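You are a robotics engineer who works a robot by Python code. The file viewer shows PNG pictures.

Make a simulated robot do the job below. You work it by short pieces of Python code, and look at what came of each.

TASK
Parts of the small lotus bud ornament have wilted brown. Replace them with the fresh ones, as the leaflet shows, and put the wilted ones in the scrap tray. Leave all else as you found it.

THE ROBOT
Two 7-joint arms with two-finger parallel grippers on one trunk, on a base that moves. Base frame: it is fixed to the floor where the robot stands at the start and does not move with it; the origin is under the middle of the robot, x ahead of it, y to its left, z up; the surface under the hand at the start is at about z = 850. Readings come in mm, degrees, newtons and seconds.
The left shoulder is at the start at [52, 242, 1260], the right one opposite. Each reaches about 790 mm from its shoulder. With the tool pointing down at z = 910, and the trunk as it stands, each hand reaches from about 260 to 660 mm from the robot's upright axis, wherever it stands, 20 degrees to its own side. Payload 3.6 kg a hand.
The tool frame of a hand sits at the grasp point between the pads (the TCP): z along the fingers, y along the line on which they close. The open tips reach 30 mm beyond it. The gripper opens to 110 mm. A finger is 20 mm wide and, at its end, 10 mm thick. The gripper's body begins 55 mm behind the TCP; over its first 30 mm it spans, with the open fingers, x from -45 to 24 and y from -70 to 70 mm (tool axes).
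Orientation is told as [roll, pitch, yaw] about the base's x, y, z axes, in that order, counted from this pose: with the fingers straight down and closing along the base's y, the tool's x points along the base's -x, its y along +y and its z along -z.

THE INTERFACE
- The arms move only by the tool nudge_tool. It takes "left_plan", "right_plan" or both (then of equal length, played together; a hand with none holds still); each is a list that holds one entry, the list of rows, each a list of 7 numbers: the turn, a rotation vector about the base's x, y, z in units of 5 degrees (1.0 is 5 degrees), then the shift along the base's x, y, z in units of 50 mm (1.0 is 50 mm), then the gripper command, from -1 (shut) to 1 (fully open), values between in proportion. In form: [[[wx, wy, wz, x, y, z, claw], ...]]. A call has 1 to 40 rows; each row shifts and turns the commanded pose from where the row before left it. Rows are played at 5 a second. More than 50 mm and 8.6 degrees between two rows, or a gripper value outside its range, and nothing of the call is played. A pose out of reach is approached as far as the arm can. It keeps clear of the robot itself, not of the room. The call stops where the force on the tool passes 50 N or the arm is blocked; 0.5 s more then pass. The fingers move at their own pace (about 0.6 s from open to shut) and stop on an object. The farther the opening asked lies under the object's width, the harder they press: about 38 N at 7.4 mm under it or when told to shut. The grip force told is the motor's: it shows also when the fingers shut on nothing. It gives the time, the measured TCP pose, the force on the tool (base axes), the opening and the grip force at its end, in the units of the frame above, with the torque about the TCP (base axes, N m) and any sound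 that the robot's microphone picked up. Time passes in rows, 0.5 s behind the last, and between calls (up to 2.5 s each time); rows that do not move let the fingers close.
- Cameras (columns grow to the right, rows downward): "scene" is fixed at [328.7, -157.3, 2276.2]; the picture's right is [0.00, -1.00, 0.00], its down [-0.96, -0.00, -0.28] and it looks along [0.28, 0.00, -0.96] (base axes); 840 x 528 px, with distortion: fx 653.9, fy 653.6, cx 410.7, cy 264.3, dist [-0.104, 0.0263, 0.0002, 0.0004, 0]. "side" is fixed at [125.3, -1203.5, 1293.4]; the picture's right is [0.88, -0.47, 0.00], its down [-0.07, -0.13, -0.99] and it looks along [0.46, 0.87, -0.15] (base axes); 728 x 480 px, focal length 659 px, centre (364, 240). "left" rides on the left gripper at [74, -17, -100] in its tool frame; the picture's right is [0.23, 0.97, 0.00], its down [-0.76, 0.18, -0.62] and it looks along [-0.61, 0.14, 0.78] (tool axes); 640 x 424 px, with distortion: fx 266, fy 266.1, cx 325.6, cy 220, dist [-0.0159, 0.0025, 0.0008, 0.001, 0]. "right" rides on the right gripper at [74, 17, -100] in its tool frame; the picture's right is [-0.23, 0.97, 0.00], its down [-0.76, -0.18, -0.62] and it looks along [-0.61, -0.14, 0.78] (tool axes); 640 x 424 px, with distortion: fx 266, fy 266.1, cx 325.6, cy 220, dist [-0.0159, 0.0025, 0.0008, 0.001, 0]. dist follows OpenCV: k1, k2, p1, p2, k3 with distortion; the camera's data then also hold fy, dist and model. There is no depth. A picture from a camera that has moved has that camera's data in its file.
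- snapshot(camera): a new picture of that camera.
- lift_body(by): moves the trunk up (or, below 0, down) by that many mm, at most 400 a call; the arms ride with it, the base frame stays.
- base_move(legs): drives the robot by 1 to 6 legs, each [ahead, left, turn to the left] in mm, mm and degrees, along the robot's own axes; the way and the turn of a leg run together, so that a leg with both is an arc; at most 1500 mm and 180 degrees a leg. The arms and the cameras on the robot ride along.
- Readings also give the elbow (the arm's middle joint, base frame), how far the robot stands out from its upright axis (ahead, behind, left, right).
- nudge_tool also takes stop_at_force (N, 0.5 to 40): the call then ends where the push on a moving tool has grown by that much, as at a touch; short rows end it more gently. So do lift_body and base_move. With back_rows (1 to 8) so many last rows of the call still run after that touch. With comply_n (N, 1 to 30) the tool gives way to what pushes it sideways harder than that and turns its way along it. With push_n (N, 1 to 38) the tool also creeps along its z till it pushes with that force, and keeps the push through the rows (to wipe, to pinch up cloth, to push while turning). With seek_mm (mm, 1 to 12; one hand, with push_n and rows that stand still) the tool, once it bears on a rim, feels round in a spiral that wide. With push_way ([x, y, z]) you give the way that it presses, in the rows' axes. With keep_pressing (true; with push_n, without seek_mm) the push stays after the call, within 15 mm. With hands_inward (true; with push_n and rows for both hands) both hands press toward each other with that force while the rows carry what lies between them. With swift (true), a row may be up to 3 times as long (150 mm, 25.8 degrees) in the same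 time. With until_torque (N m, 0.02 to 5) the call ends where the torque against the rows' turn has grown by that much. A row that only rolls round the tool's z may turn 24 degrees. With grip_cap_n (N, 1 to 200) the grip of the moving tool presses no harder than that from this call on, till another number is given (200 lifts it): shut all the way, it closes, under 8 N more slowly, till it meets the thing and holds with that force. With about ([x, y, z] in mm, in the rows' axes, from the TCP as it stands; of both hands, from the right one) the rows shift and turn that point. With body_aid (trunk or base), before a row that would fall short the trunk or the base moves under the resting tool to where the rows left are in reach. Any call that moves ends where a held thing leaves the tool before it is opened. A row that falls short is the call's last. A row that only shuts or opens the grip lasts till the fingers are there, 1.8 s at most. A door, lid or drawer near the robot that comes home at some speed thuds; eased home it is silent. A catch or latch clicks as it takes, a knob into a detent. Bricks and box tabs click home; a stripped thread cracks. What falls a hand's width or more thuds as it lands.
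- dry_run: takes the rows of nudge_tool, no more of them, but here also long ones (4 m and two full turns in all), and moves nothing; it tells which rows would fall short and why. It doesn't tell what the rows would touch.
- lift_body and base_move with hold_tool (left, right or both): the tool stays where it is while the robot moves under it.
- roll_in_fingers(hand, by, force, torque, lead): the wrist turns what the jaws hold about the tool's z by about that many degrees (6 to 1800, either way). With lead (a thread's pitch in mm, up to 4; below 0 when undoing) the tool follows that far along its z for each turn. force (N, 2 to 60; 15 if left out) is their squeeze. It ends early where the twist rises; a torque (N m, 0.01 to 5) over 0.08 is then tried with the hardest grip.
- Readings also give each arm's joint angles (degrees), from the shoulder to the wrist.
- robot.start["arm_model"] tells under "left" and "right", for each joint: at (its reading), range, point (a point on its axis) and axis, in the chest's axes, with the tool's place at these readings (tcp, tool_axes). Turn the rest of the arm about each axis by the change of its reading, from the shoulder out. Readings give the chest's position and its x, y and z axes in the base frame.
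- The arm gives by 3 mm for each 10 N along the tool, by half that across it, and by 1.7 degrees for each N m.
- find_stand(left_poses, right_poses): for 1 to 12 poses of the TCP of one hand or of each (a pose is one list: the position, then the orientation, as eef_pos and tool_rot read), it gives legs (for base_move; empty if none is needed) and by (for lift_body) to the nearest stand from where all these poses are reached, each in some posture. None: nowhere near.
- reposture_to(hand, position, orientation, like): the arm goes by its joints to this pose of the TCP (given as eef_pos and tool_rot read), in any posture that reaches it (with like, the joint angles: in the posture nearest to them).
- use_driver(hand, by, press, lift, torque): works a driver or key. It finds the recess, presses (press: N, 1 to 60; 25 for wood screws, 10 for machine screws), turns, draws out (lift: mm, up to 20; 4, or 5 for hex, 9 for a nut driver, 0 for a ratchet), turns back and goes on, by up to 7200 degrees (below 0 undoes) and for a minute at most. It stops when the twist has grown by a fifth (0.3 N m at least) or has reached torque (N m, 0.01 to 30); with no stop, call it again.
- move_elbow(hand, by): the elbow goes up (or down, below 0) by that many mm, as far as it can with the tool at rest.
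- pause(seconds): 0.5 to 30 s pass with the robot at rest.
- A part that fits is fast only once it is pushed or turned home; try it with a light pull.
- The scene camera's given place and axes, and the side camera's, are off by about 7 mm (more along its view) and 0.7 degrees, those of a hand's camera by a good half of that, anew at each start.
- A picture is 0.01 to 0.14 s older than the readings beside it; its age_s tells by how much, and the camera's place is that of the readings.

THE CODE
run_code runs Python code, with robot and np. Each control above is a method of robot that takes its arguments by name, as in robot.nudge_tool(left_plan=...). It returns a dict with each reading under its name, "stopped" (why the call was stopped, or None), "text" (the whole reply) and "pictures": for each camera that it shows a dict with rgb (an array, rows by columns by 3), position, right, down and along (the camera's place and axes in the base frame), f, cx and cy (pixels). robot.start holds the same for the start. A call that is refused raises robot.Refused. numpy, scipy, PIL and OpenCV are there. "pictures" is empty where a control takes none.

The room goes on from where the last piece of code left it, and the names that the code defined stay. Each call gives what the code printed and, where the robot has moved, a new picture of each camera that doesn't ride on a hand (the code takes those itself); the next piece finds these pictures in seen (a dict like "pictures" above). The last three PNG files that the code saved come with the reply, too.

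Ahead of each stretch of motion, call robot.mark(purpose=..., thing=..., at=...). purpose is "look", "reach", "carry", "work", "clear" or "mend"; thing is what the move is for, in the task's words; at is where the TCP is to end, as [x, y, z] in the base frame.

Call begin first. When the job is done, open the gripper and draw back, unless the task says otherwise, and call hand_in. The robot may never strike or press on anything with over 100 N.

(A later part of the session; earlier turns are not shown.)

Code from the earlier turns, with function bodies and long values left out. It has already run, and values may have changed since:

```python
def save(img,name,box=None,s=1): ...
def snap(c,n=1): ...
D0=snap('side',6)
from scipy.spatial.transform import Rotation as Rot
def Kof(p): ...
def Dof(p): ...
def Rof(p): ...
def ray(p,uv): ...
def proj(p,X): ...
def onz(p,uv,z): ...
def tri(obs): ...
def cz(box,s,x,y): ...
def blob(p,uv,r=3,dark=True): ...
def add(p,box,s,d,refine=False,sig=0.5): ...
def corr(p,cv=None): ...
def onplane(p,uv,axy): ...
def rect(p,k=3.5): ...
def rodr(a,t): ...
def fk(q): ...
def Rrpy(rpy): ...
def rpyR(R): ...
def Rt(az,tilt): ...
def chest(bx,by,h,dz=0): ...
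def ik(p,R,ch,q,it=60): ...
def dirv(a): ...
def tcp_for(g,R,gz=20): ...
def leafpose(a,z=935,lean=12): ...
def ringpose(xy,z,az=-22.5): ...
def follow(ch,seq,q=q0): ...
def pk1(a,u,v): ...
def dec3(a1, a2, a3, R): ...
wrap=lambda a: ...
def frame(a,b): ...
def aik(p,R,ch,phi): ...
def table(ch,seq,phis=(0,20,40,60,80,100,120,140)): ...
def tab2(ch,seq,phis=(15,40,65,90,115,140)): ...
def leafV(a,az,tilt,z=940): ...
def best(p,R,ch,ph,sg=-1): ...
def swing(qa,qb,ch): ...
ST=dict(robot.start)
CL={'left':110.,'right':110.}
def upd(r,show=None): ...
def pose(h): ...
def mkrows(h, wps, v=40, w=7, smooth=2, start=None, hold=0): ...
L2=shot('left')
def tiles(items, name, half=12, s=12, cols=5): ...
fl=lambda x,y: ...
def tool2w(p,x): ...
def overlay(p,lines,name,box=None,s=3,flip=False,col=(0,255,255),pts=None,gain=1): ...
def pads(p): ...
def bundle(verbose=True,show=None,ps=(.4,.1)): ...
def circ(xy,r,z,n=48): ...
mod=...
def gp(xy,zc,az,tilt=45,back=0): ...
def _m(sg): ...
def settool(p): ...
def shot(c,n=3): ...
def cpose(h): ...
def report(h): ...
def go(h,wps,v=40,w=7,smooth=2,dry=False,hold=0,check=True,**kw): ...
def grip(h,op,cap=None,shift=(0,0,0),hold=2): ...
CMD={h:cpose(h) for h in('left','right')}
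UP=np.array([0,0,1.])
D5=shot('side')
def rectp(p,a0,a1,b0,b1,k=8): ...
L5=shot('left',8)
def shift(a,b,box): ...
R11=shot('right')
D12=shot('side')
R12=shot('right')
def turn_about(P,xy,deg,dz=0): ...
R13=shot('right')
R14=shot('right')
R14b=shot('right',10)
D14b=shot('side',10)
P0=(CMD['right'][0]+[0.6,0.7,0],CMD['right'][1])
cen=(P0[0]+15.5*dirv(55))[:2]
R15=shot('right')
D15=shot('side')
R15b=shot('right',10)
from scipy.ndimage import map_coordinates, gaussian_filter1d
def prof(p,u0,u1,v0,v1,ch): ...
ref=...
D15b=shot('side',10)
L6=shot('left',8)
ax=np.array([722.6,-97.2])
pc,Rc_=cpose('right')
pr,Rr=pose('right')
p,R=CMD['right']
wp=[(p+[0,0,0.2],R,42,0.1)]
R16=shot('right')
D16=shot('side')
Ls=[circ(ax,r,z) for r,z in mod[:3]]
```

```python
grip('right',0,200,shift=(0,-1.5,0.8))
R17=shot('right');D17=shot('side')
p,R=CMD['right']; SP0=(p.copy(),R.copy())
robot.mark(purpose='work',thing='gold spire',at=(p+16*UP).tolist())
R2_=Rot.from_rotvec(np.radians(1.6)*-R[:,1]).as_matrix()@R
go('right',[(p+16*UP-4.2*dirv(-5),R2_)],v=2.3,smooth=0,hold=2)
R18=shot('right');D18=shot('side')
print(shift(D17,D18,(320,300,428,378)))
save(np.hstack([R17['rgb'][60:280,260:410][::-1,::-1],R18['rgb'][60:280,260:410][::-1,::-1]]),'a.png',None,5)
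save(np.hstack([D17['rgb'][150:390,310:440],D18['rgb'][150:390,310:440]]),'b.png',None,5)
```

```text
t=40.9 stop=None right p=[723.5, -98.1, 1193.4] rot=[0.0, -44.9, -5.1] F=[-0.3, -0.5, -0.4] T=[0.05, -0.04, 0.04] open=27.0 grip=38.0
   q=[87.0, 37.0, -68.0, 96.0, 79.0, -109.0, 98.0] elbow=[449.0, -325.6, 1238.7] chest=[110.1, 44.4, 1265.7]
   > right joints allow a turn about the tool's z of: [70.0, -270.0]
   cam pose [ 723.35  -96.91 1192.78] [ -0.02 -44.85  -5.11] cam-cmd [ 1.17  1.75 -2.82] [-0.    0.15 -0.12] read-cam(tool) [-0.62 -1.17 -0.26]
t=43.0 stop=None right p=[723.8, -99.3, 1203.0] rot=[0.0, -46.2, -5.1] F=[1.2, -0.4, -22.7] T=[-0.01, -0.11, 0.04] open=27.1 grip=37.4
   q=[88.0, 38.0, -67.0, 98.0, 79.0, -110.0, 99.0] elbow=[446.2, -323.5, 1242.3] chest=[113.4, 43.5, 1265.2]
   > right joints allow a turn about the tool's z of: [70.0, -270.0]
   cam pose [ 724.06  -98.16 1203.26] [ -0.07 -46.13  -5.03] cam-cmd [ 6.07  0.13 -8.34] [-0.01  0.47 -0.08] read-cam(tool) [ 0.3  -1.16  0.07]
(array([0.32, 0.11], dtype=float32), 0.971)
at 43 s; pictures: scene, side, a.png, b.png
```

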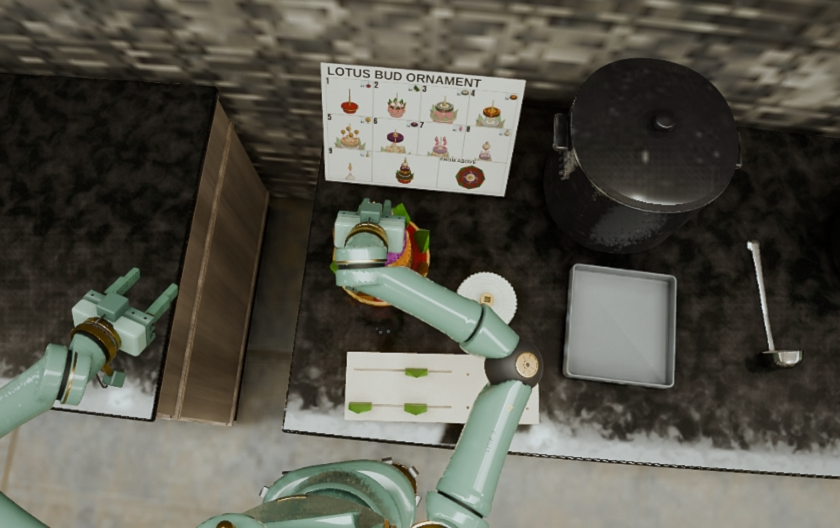

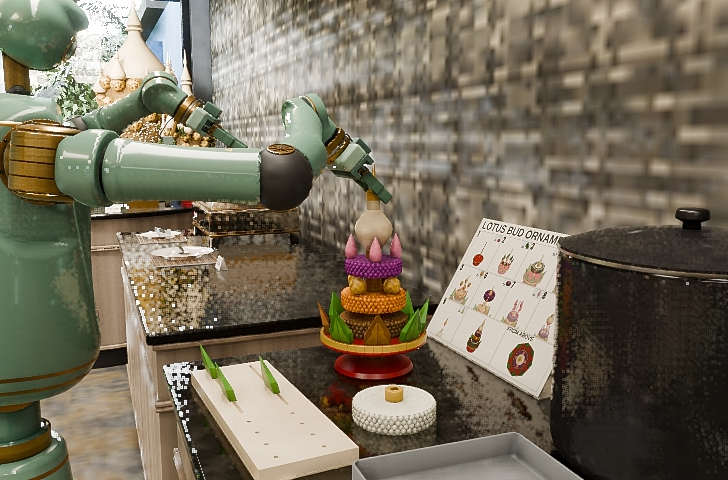

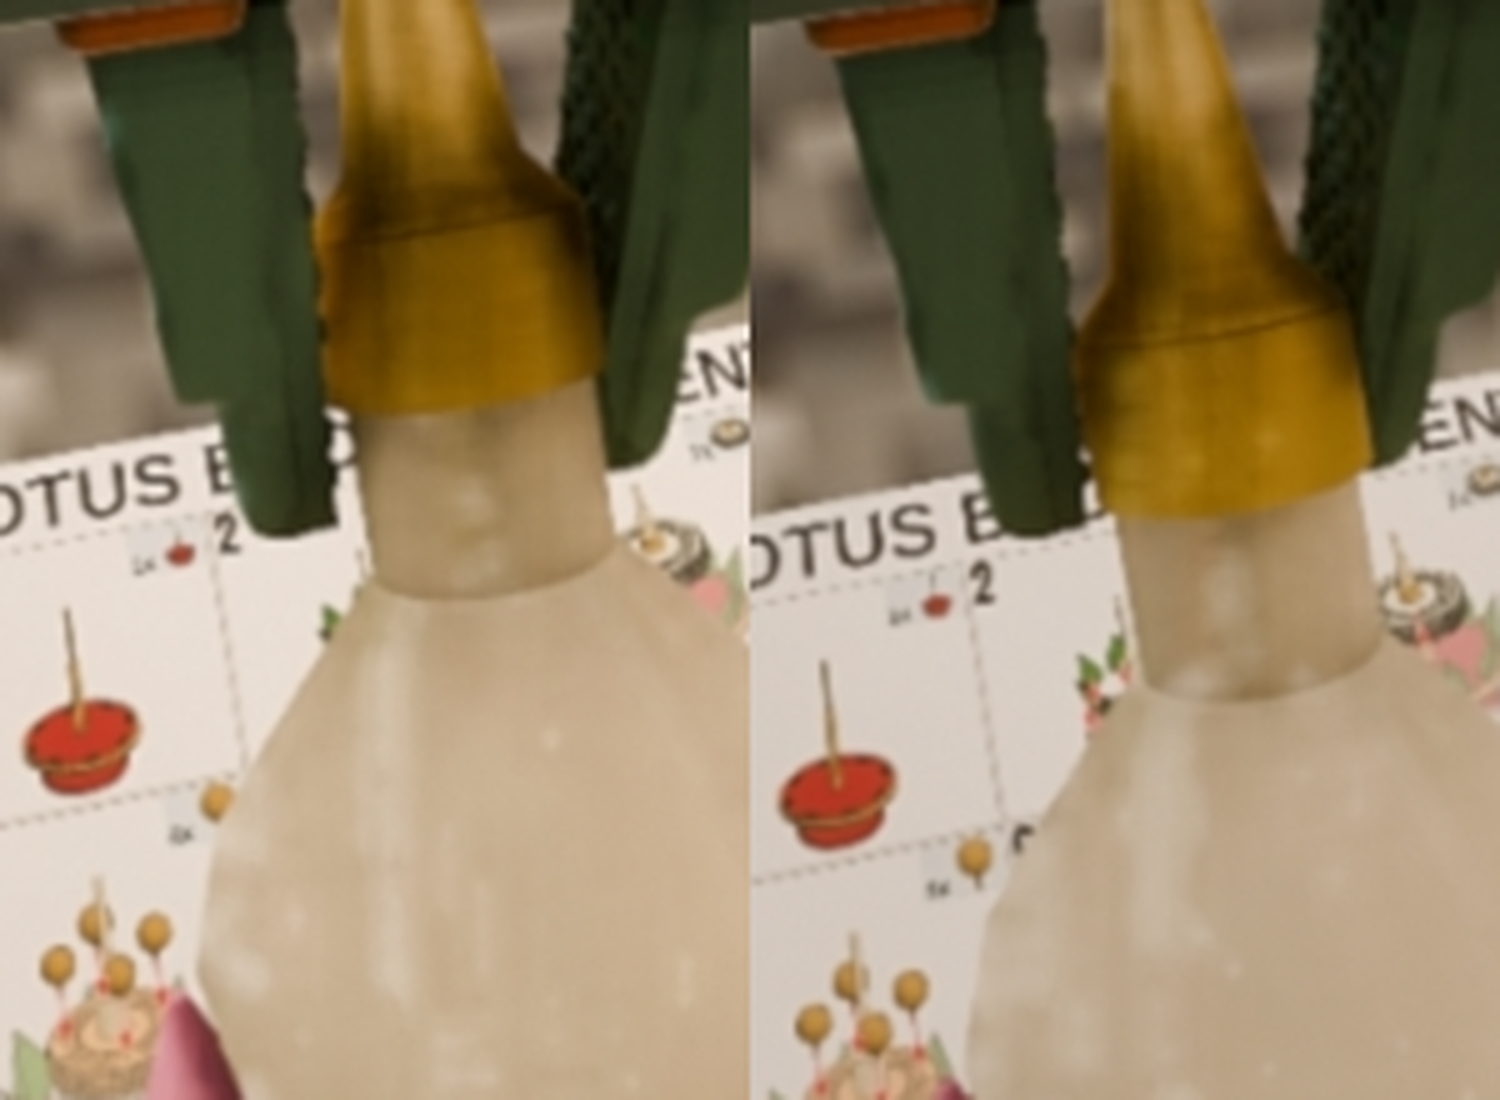

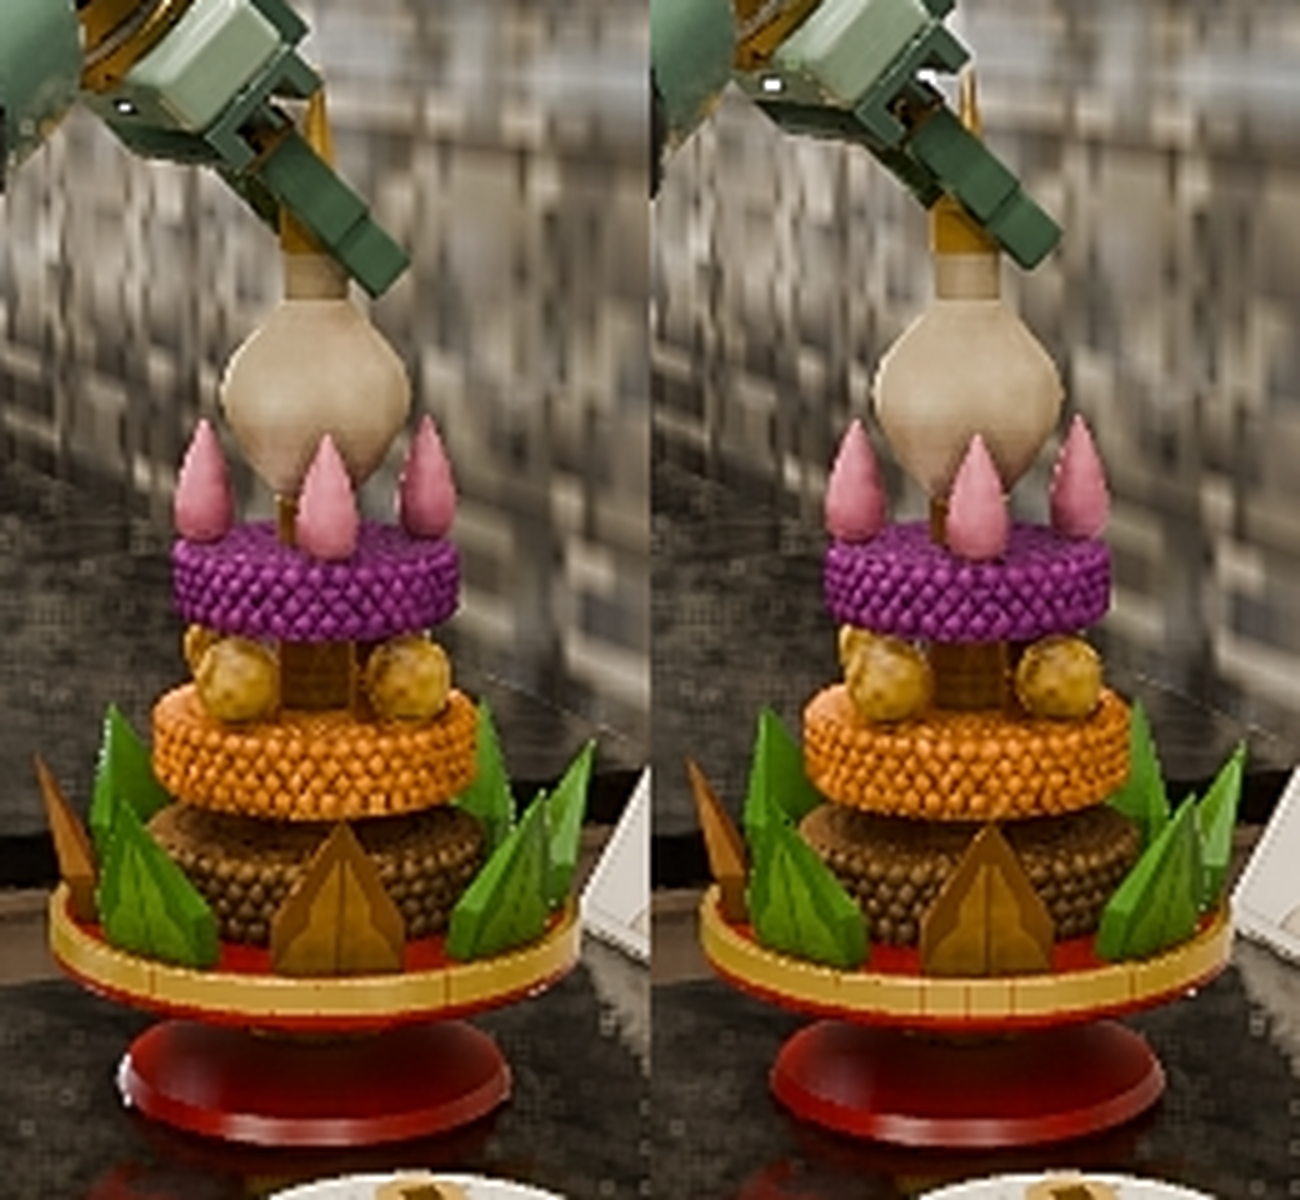

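```python
p,R=CMD['right']
R2_=Rot.from_rotvec(np.radians(0.3)*R[:,1]).as_matrix()@R
P0=(p+[2.9,-0.3,-3.6],R2_); cen=(P0[0]+[0.9,0,0])[:2]
robot.mark(purpose='work',thing='gold spire',at=turn_about(P0,cen,100)[0].tolist())
go('right',[(P0[0],P0[1],None,3)]+[turn_about(P0,cen,a) for a in np.arange(10,101,10)],w=5,smooth=1,hold=2,until_torque=0.2)
R19=shot('right');D19=shot('side')
print(shift(D18,D19,(320,300,428,378)))
save(np.hstack([R18['rgb'][60:280,260:410][::-1,::-1],R19['rgb'][60:280,260:410][::-1,::-1]]),'a.png',None,5)
save(np.hstack([D18['rgb'][150:390,310:440],D19['rgb'][150:390,310:440]]),'b.png',None,5)
```

```text
t=48.1 stop=None right p=[722.8, -97.9, 1205.1] rot=[0.0, -46.4, 95.0] F=[-4.9, 3.0, -6.7] T=[-0.03, 0.15, 0.0] open=27.0 grip=37.7
   q=[88.0, 29.0, -48.0, 45.0, 144.0, -120.0, -27.0] elbow=[461.7, -283.0, 1249.9] chest=[111.1, 45.1, 1264.8]
   > right joints allow a turn about the tool's z of: [210.0, -170.0]
   cam pose [ 721.38  -96.83 1205.69] [  0.08 -46.39  94.89] cam-cmd [-0.57  2.65 -2.31] [ 0.09  0.06 -0.05] read-cam(tool) [ 1.24 -1.32 -0.45]
(array([ 0.4 , -0.09], dtype=float32), 0.958)
at 48 s; pictures: scene, side, a.png, b.png
```

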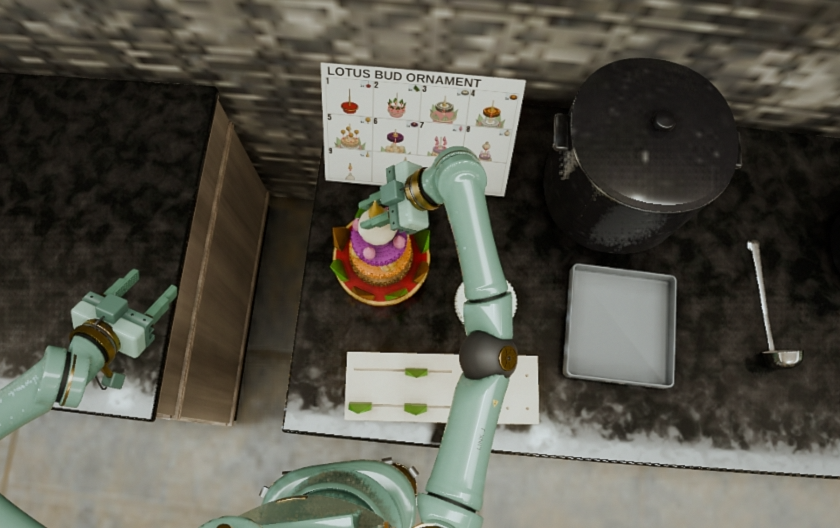

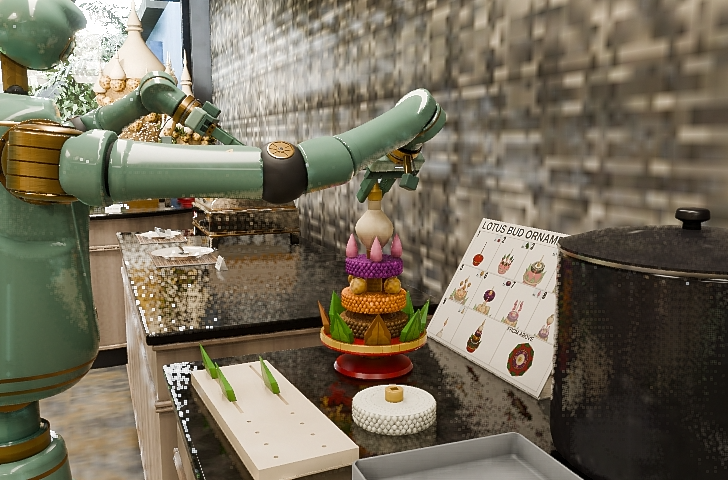

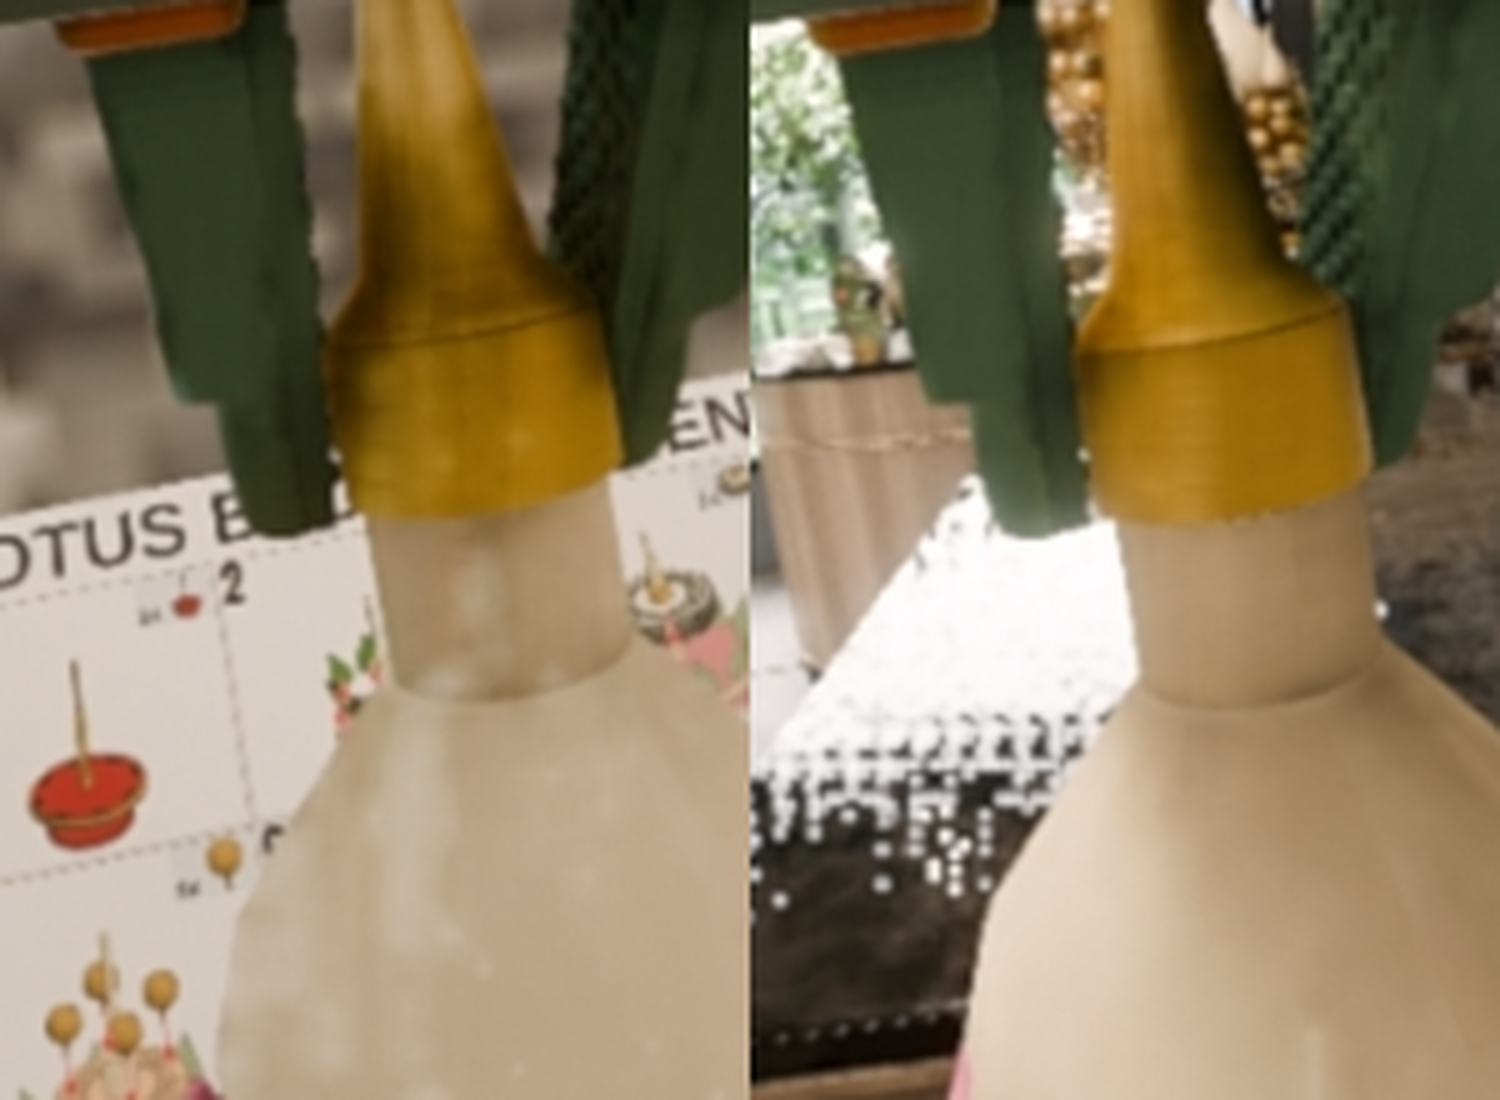

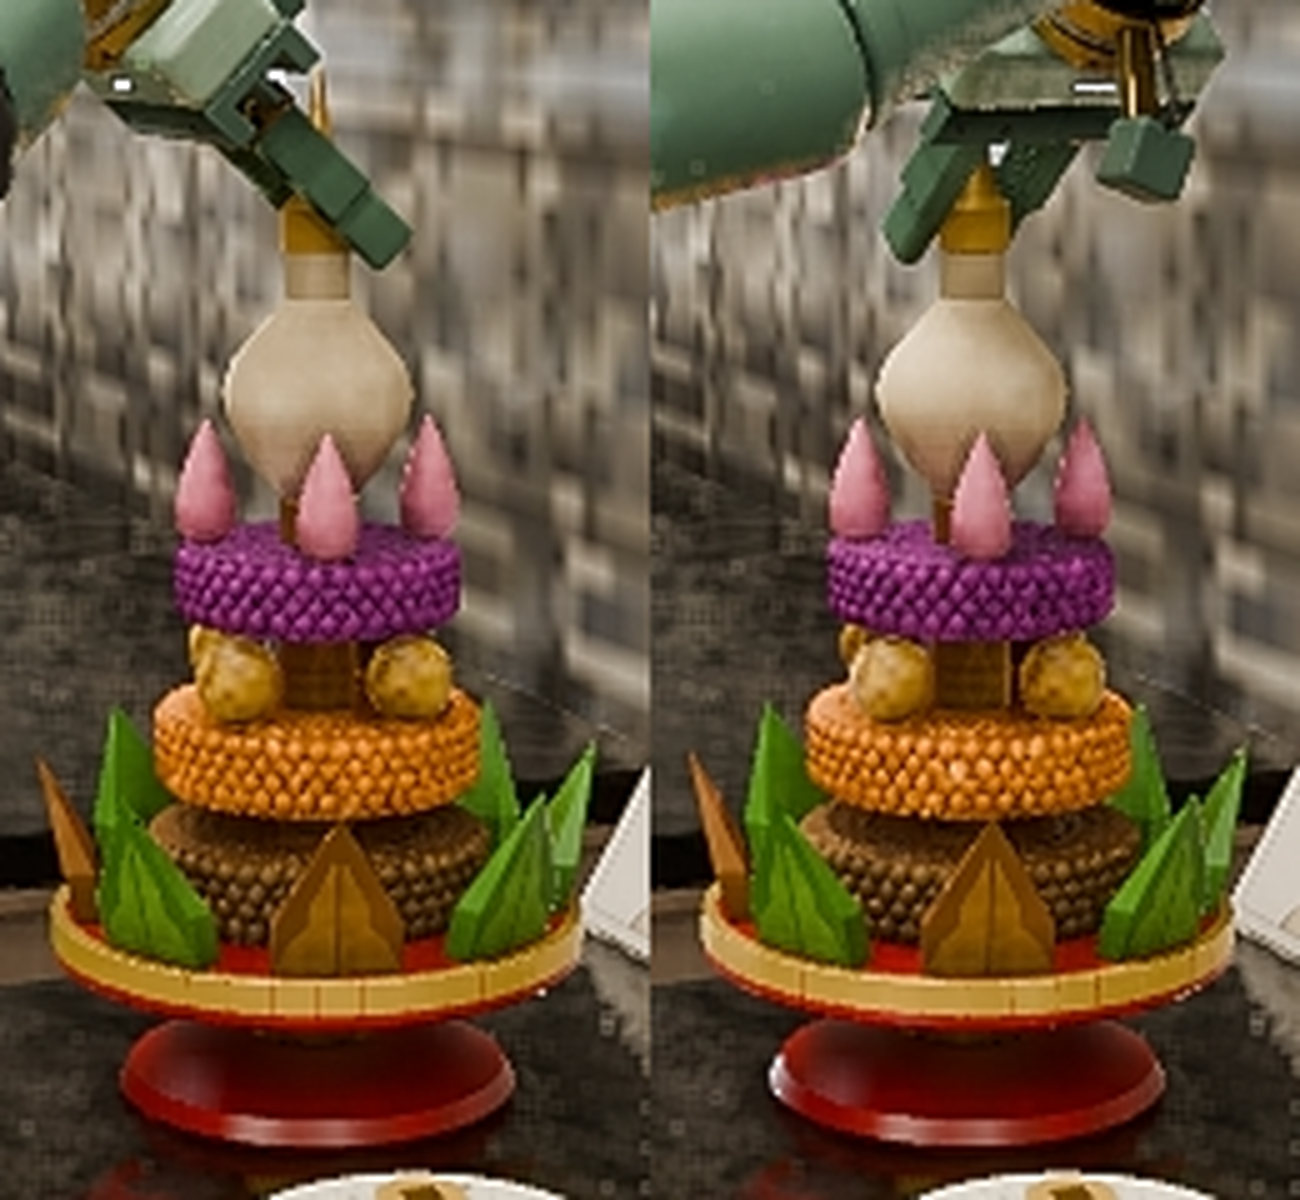

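```python
R19b=shot('right',10)
for p in (R18,R19b):
    a=prof(p,306,324,131,145,None); b=prof(p,312,330,170,181,2); c=prof(p,316,336,205,216,None)
    print(a.round(1),b.round(1),c.round(1),sep='\n'); print(a.mean(),b.mean(),np.median(c))
save(np.hstack([R18['rgb'][125:220,275:360][::-1,::-1],R19b['rgb'][125:220,275:360][::-1,::-1]]),'a.png',None,9)
D19b=shot('side',10); L7=shot('left',10)
save(np.hstack([D0['rgb'][180:220,355:392],D18['rgb'][180:220,355:392],D19b['rgb'][180:220,355:392]]),'b.png',None,14)
save(np.hstack([L5['rgb'][::-1,::-1][300:370,490:545],L6['rgb'][::-1,::-1][300:370,490:545],L7['rgb'][::-1,::-1][300:370,490:545]]),'c.png',None,9)
```

```text
[139.6 139.5 139.4 139.3 139.2 139.  138.9 138.8 138.9 138.8 138.9 138.8 138.9 138.9 138.9 139.2 139.3 139.5]
[177.1 176.8 176.8 176.4 176.2 176.1 176.  175.9 175.9 175.9 175.8 175.9 175.9 175.9 175.8 175.7 175.6 175.9]
[211.  210.7 210.7 210.7 210.7 210.5 210.4 210.2 210.  209.8 209.7 209.7 209.4 209.3 209.2 207.2 208.6 208.7 208.9 208.6]
139.0666666666685 176.0583333333347 209.72500000000107
[138.2 138.  137.9 137.7 137.5 137.5 137.5 137.5 137.3 137.3 137.3 137.4 137.5 137.5 137.7 137.9 138.  138.2]
[176.  175.4 175.2 175.5 175.6 175.2 175.1 175.1 174.9 174.3 174.1 174.2 174.3 174.5 174.5 174.5 174.5 174.6]
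[214.5 214.4 214.3 214.3 214.2 214.2 214.3 214.2 214.1 214.3 214.4 213.2 212.8 212.7 212.5 207.6 207.5 206.9 206.9 207.1]
137.63611111111263 174.81666666666777 214.12500000000207
at 48 s; pictures: a.png, b.png, c.png
```

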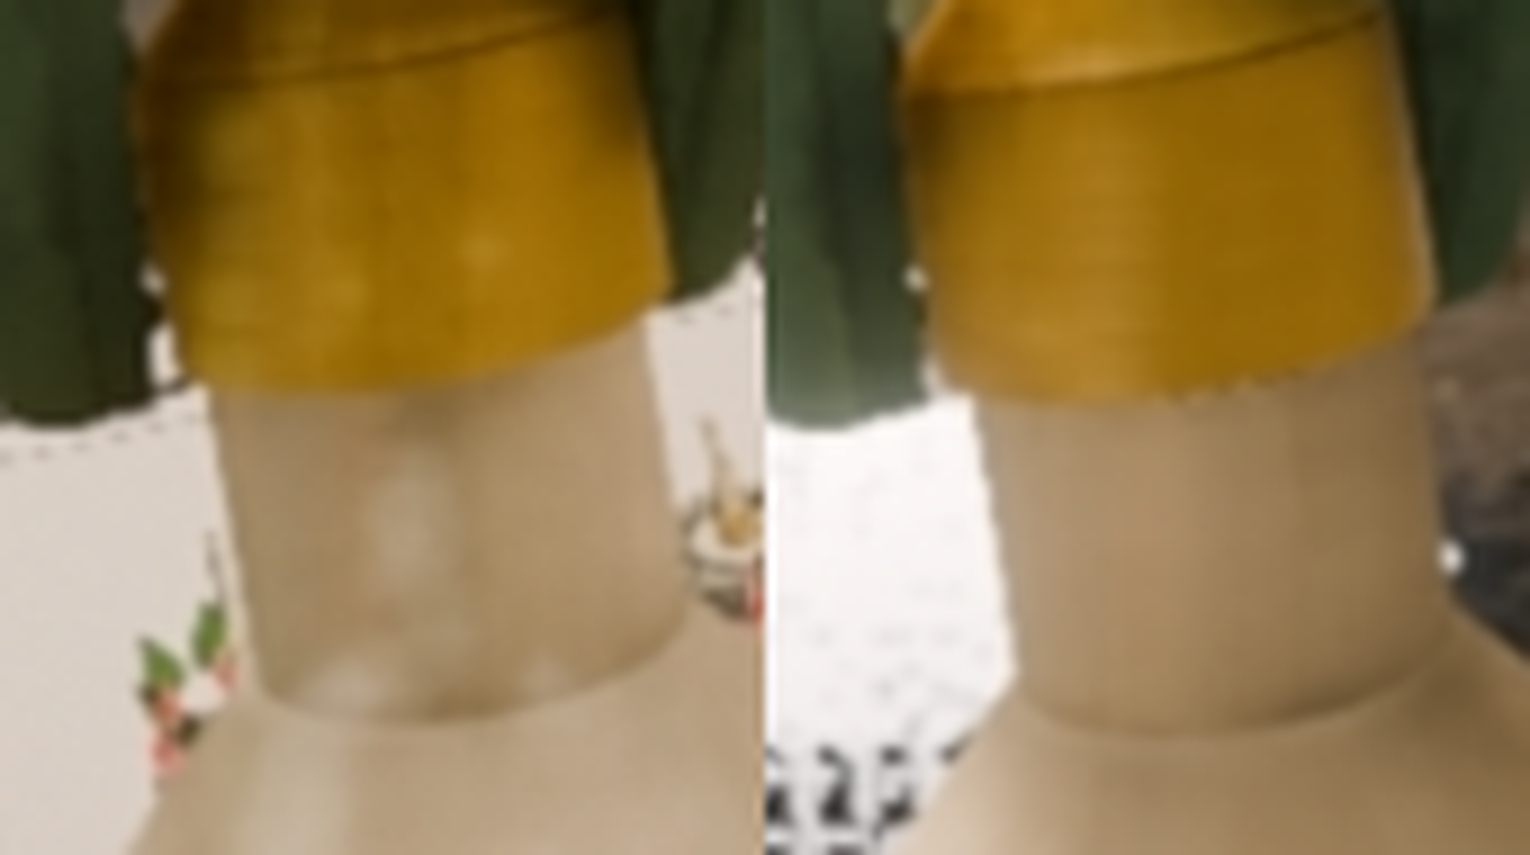

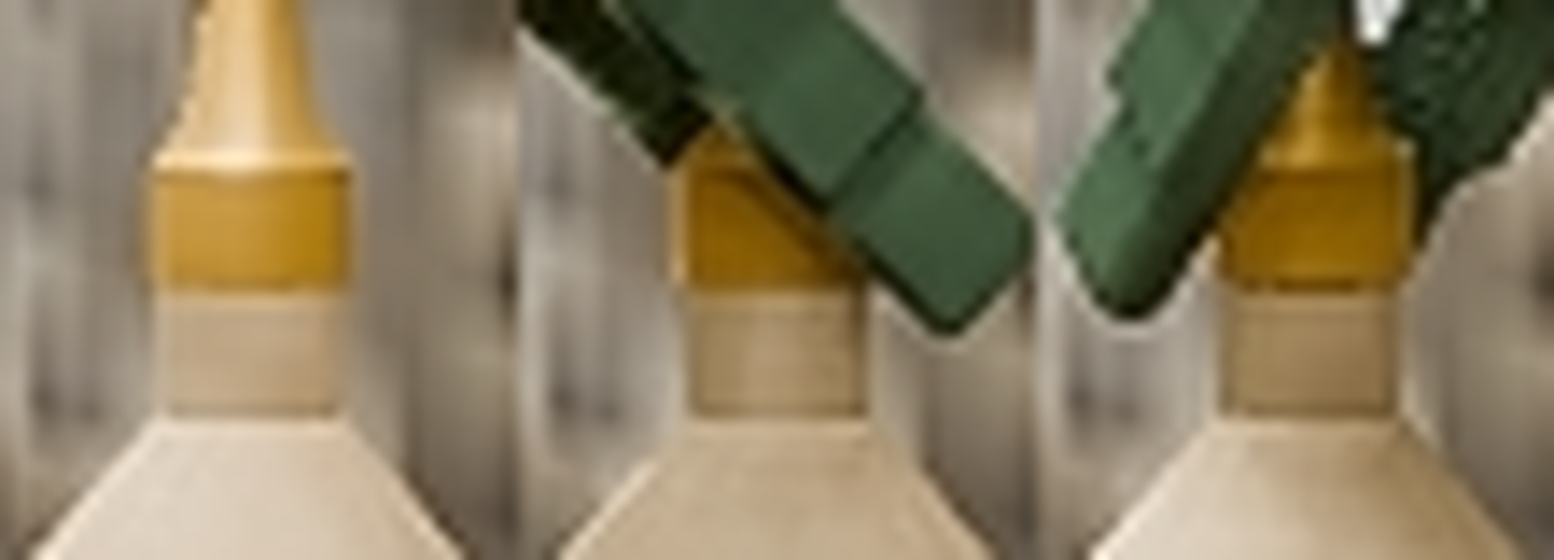

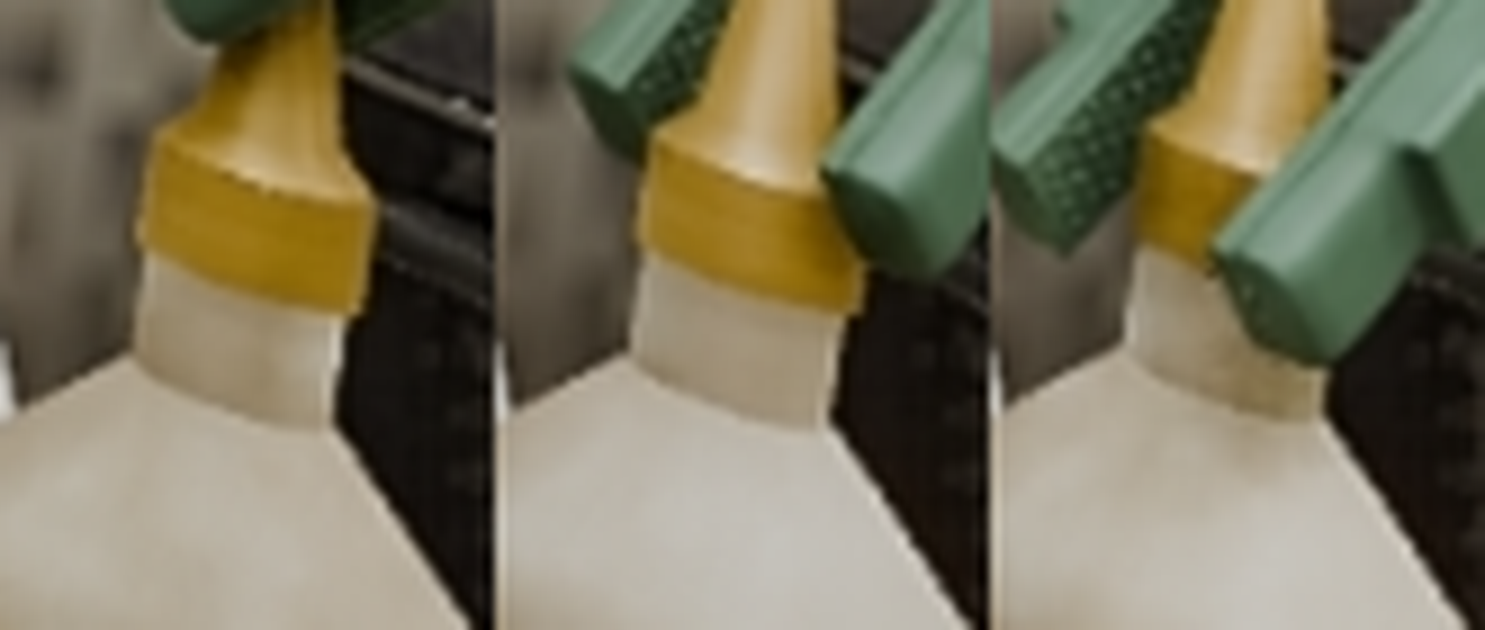

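```python
bx,by,bh=ST['robot x, y, heading']; CH=chest(bx,by,bh,3.5)
tab2(CH,[(f'{a}',(np.array([723,-98,z]),Rt(a,0))) for a in (-30,0,45,90) for z in (1212,1250)])
p,R=CMD['right']
ax=np.array([723.2,-98.3])
robot.mark(purpose='reach',thing='gold spire',at=[ax[0],ax[1],1212])
off=np.array([-0.6,2.0,-1.5])   # true pose minus my commanded track, unloaded
CMD['right']=(p+[1.2,0.5,-0.8],R); p=CMD['right'][0]
wp=[(p+[-1.5,1.0,-1.5],R,0,3),(p+[-1.5,1.0,-1.3],R,42,0.1)]
for f in np.linspace(0.25,1,4): wp.append((np.r_[ax,1206+6*min(1,1.5*f)],Rt(95-95*f,46*(1-f)),42))
go('right',wp,w=8,smooth=1,dry=True)
```

```text
-30              -                   -           130,-146, 120[ 18]  141,-129, 108[ 23]  156,-115,  98[  8]  174,-105,  86[-10]
-30              -                   -           134,-151, 120[ 13]  146,-135, 109[ 18]  161,-123,  99[  3]  180,-115,  89[-16]
0                -                   -           131,-146,  90[ 18]  141,-129,  78[ 23]  156,-115,  68[  8]  174,-105,  57[-10]
0                -                   -           134,-151,  90[ 13]  146,-135,  79[ 18]  161,-123,  69[  3]  180,-115,  59[-16]
45               -                   -           131,-146,  45[ 18]  141,-129,  33[ 23]  156,-115,  23[  8]  174,-105,  11[-10]
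45               -                   -           134,-151,  45[ 13]  146,-135,  34[ 18]  161,-123,  24[  3]  180,-115,  14[-16]
90               -                   -           131,-146,  -0[ 18]  141,-129, -12[ 23]  156,-115, -22[  8]  174,-105, -34[-10]
90               -                   -           134,-151,  -0[ 13]  146,-135, -11[ 18]  161,-123, -21[  3]  180,-115, -31[-16]
DRY 17 every row is in reach
at 48 s; pictures: scene, side
```

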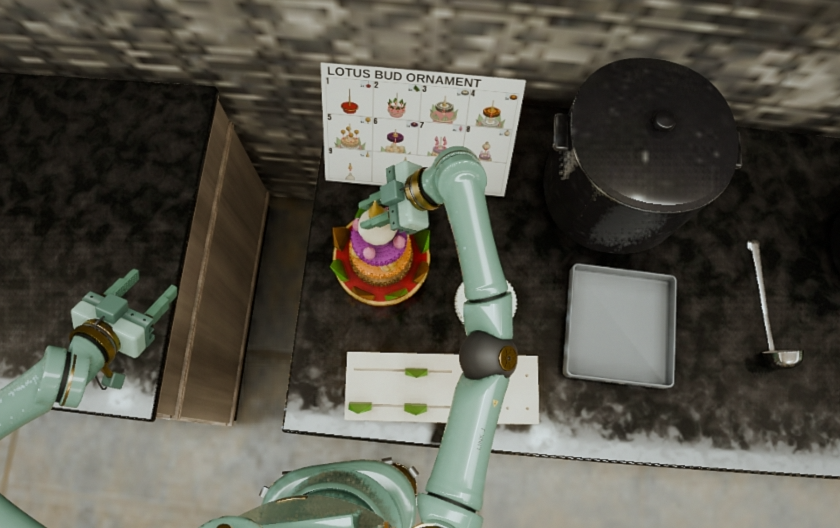

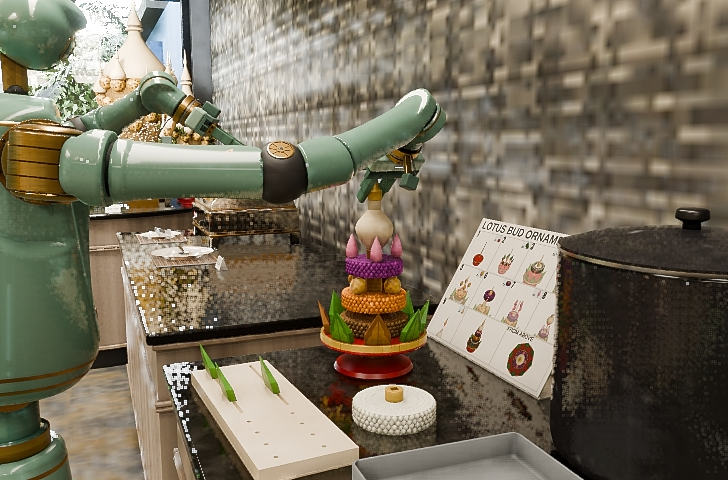

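```python
wp[1]=(wp[1][0],wp[1][1],42,0.2); wp.insert(2,(wp[1][0]+[0,0,0.1],wp[1][1],42,0.1))
go('right',wp,w=8,smooth=1)
R20=shot('right',6);D20=shot('side',6);L20=shot('left',6); Ls=[circ(ax,r,z) for r,z in mod[:3]]
overlay(R20,Ls+pads(R20),'a.png',(250,120,420,290),6,flip=False)
overlay(D20,Ls+pads(R20),'b.png',(320,140,430,240),8)
overlay(L20,Ls+pads(R20),'c.png',(70,60,170,170),8,flip=True)
print(shift(D0,D20,(320,300,428,378)),shift(D0,D20,(350,210,396,240)),shift(L2,L20,(90,30,150,80)))
```

```text
t=52.2 stop=None right p=[724.4, -98.3, 1210.2] rot=[-0.1, 0.5, 0.2] F=[0.4, 0.4, 0.6] T=[0.01, 0.05, -0.01] open=41.8 grip=0.0
   q=[108.0, 17.0, -87.0, 39.0, 140.0, -131.0, 78.0] elbow=[470.4, -214.6, 1333.8] chest=[111.0, 44.8, 1265.3]
   > right joints allow a turn about the tool's z of: [110.0, -270.0]
   cam pose [ 723.51  -97.16 1209.43] [-0.14  0.47  0.15] cam-cmd [ 0.31  1.14 -2.57] [-0.14  0.47  0.15] read-cam(tool) [-0.88 -1.14 -0.77]
(array([0.72, 0.39], dtype=float32), 0.966) (array([0.5 , 0.23], dtype=float32), 0.98) (array([-0.05, -0.17], dtype=float32), 0.994)
at 52 s; pictures: scene, side, a.png, b.png, c.png
```

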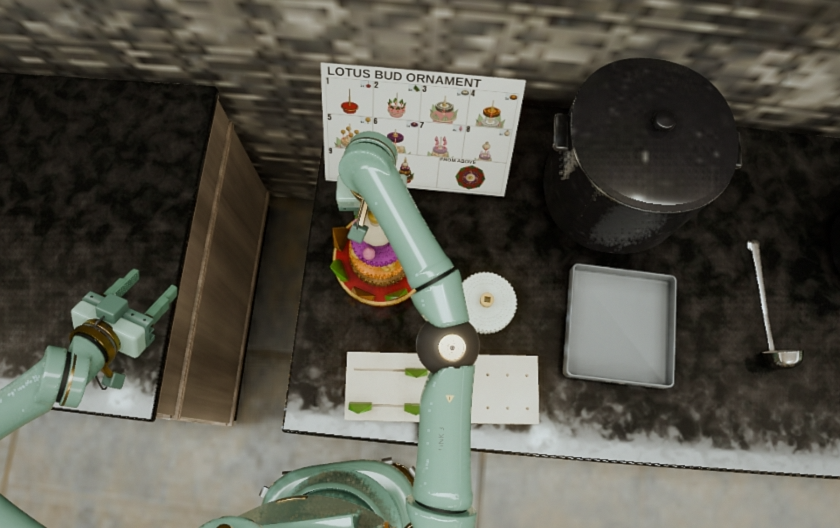

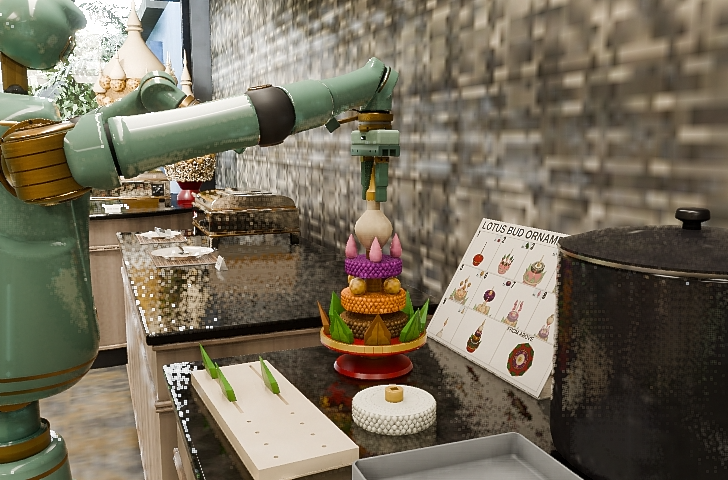

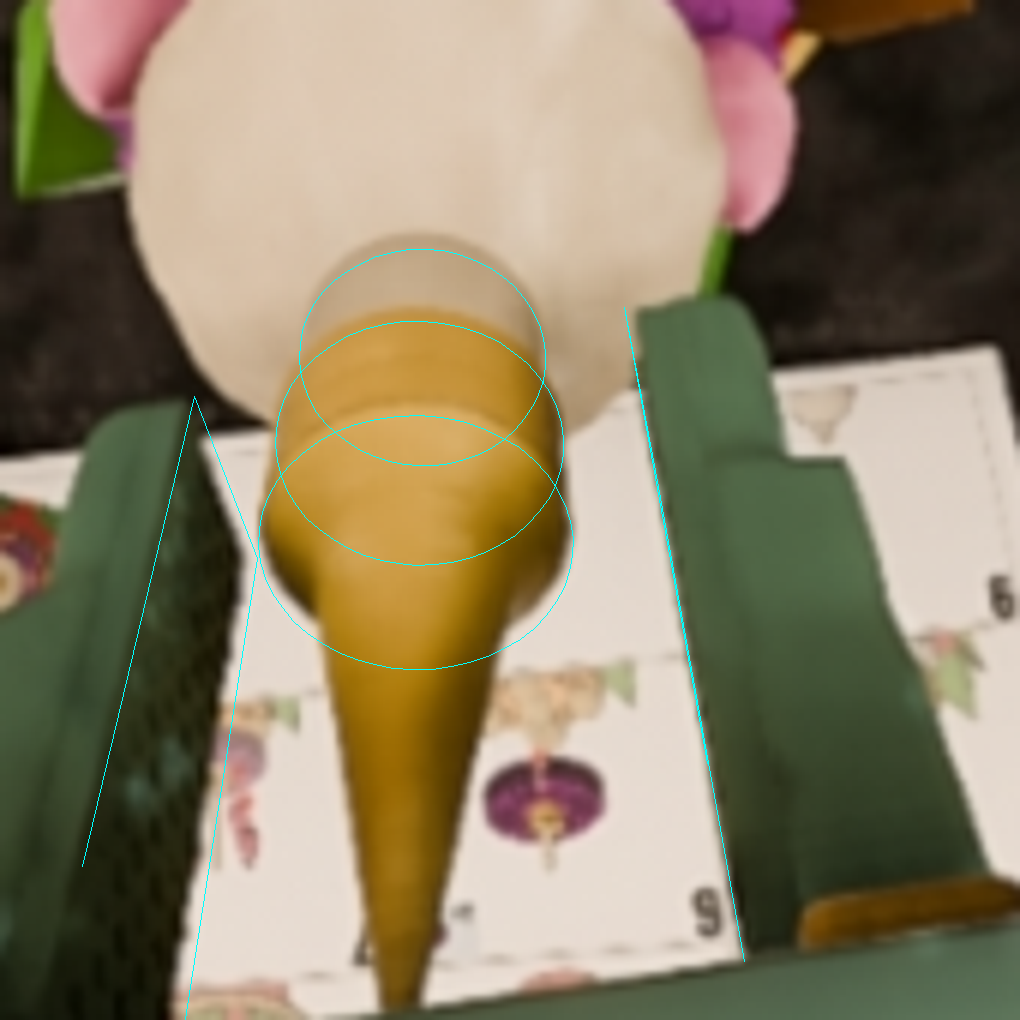

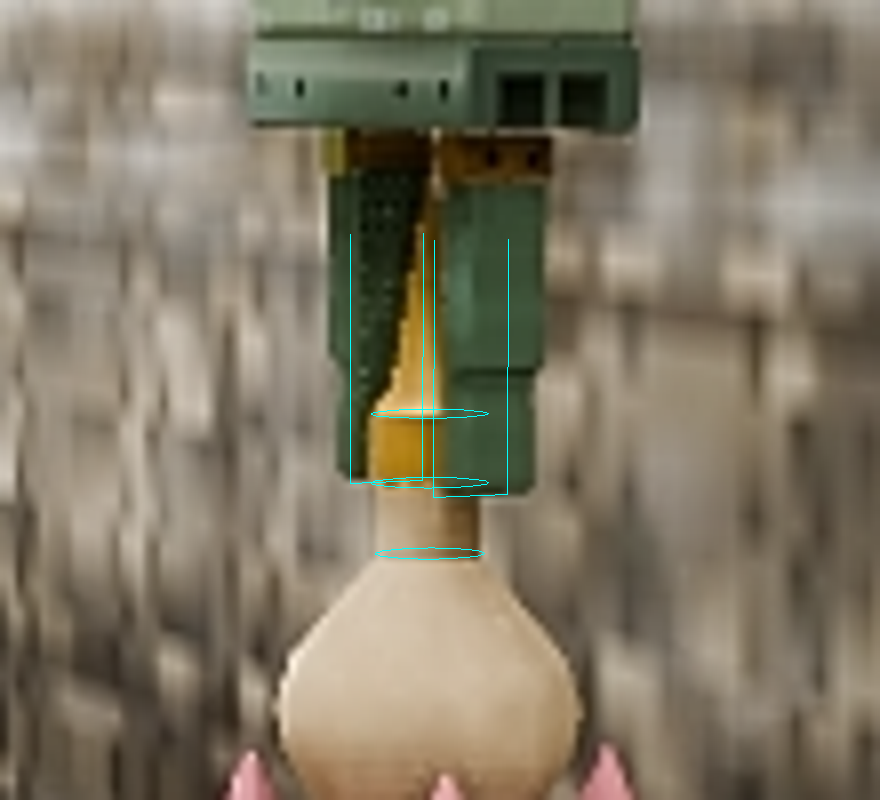

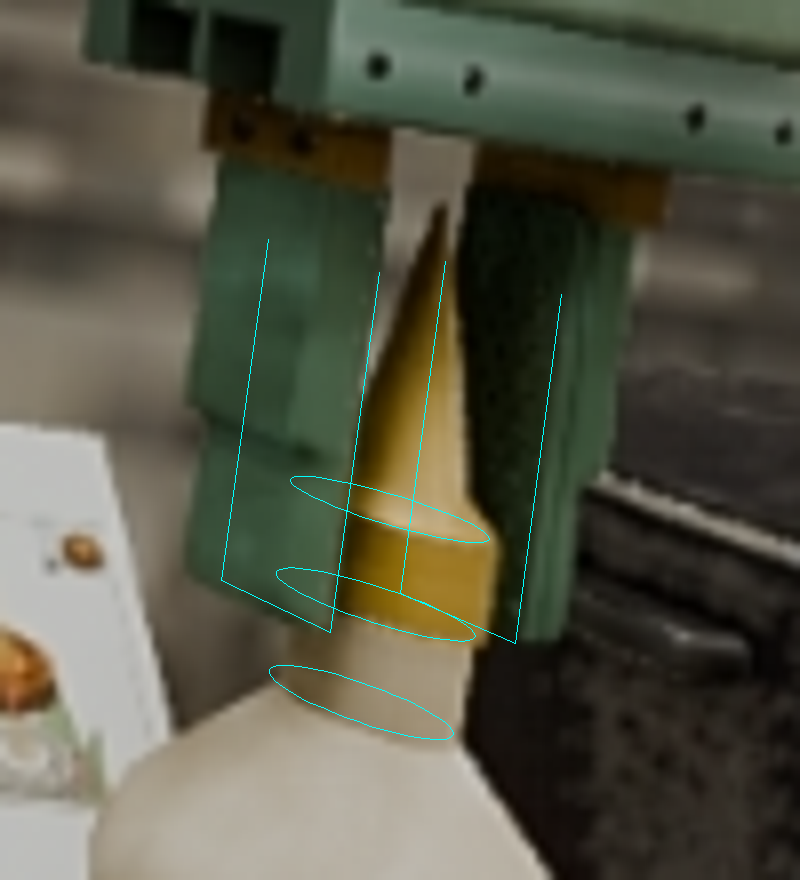

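```python
p,R=CMD['right']
go('right',[(p+[-1.8,-1.1,2.2],Rt(0,0.45),36)],smooth=0,hold=1)
R21=shot('right',6)
robot.mark(purpose='work',thing='gold spire',at=[722,-99,1215])
r=upd(robot.roll_in_fingers(hand='right',by=-720,force=15,lead=-1.3),'right')
R22=shot('right',6);D22=shot('side',6)
overlay(R21,[],'a.png',(250,120,420,290),5)
overlay(R22,[],'b.png',(250,120,420,290),5)
save(np.hstack([D20['rgb'][140:240,330:420],D22['rgb'][140:240,330:420]]),'c.png',None,8)
print(shift(D20,D22,(320,300,428,378)))
```

```text
t=52.9 stop=None right p=[721.1, -100.0, 1212.0] rot=[-0.1, -0.1, 0.2] F=[0.2, -0.3, 0.2] T=[0.01, -0.01, -0.01] open=35.5 grip=0.1
   q=[108.0, 18.0, -88.0, 41.0, 140.0, -130.0, 79.0] elbow=[465.0, -222.4, 1337.1] chest=[111.2, 45.2, 1265.3]
   > right joints allow a turn about the tool's z of: [110.0, -270.0]
   cam pose [ 720.58  -98.72 1212.5 ] [-0.2  -0.03  0.11] cam-cmd [-0.82  0.68 -1.7 ] [-0.21  0.42  0.11] read-cam(tool) [-0.52 -1.28  0.5 ]
t=99.8 stop=None right p=[721.8, -98.5, 1215.7] rot=[-0.4, 0.4, -179.5] F=[0.0, 0.1, 0.8] T=[-0.02, -0.01, -0.02] open=42.2 grip=0.0
   q=[99.0, 16.0, -59.0, 42.0, 129.0, -150.0, -89.0] elbow=[474.1, -210.4, 1296.7] chest=[111.2, 45.0, 1264.5]
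   > fingers rolled: -720.0
   > strokes: 5
(array([ 0.04, -0.05], dtype=float32), 0.996)
at 100 s; pictures: scene, side, a.png, b.png, c.png
```

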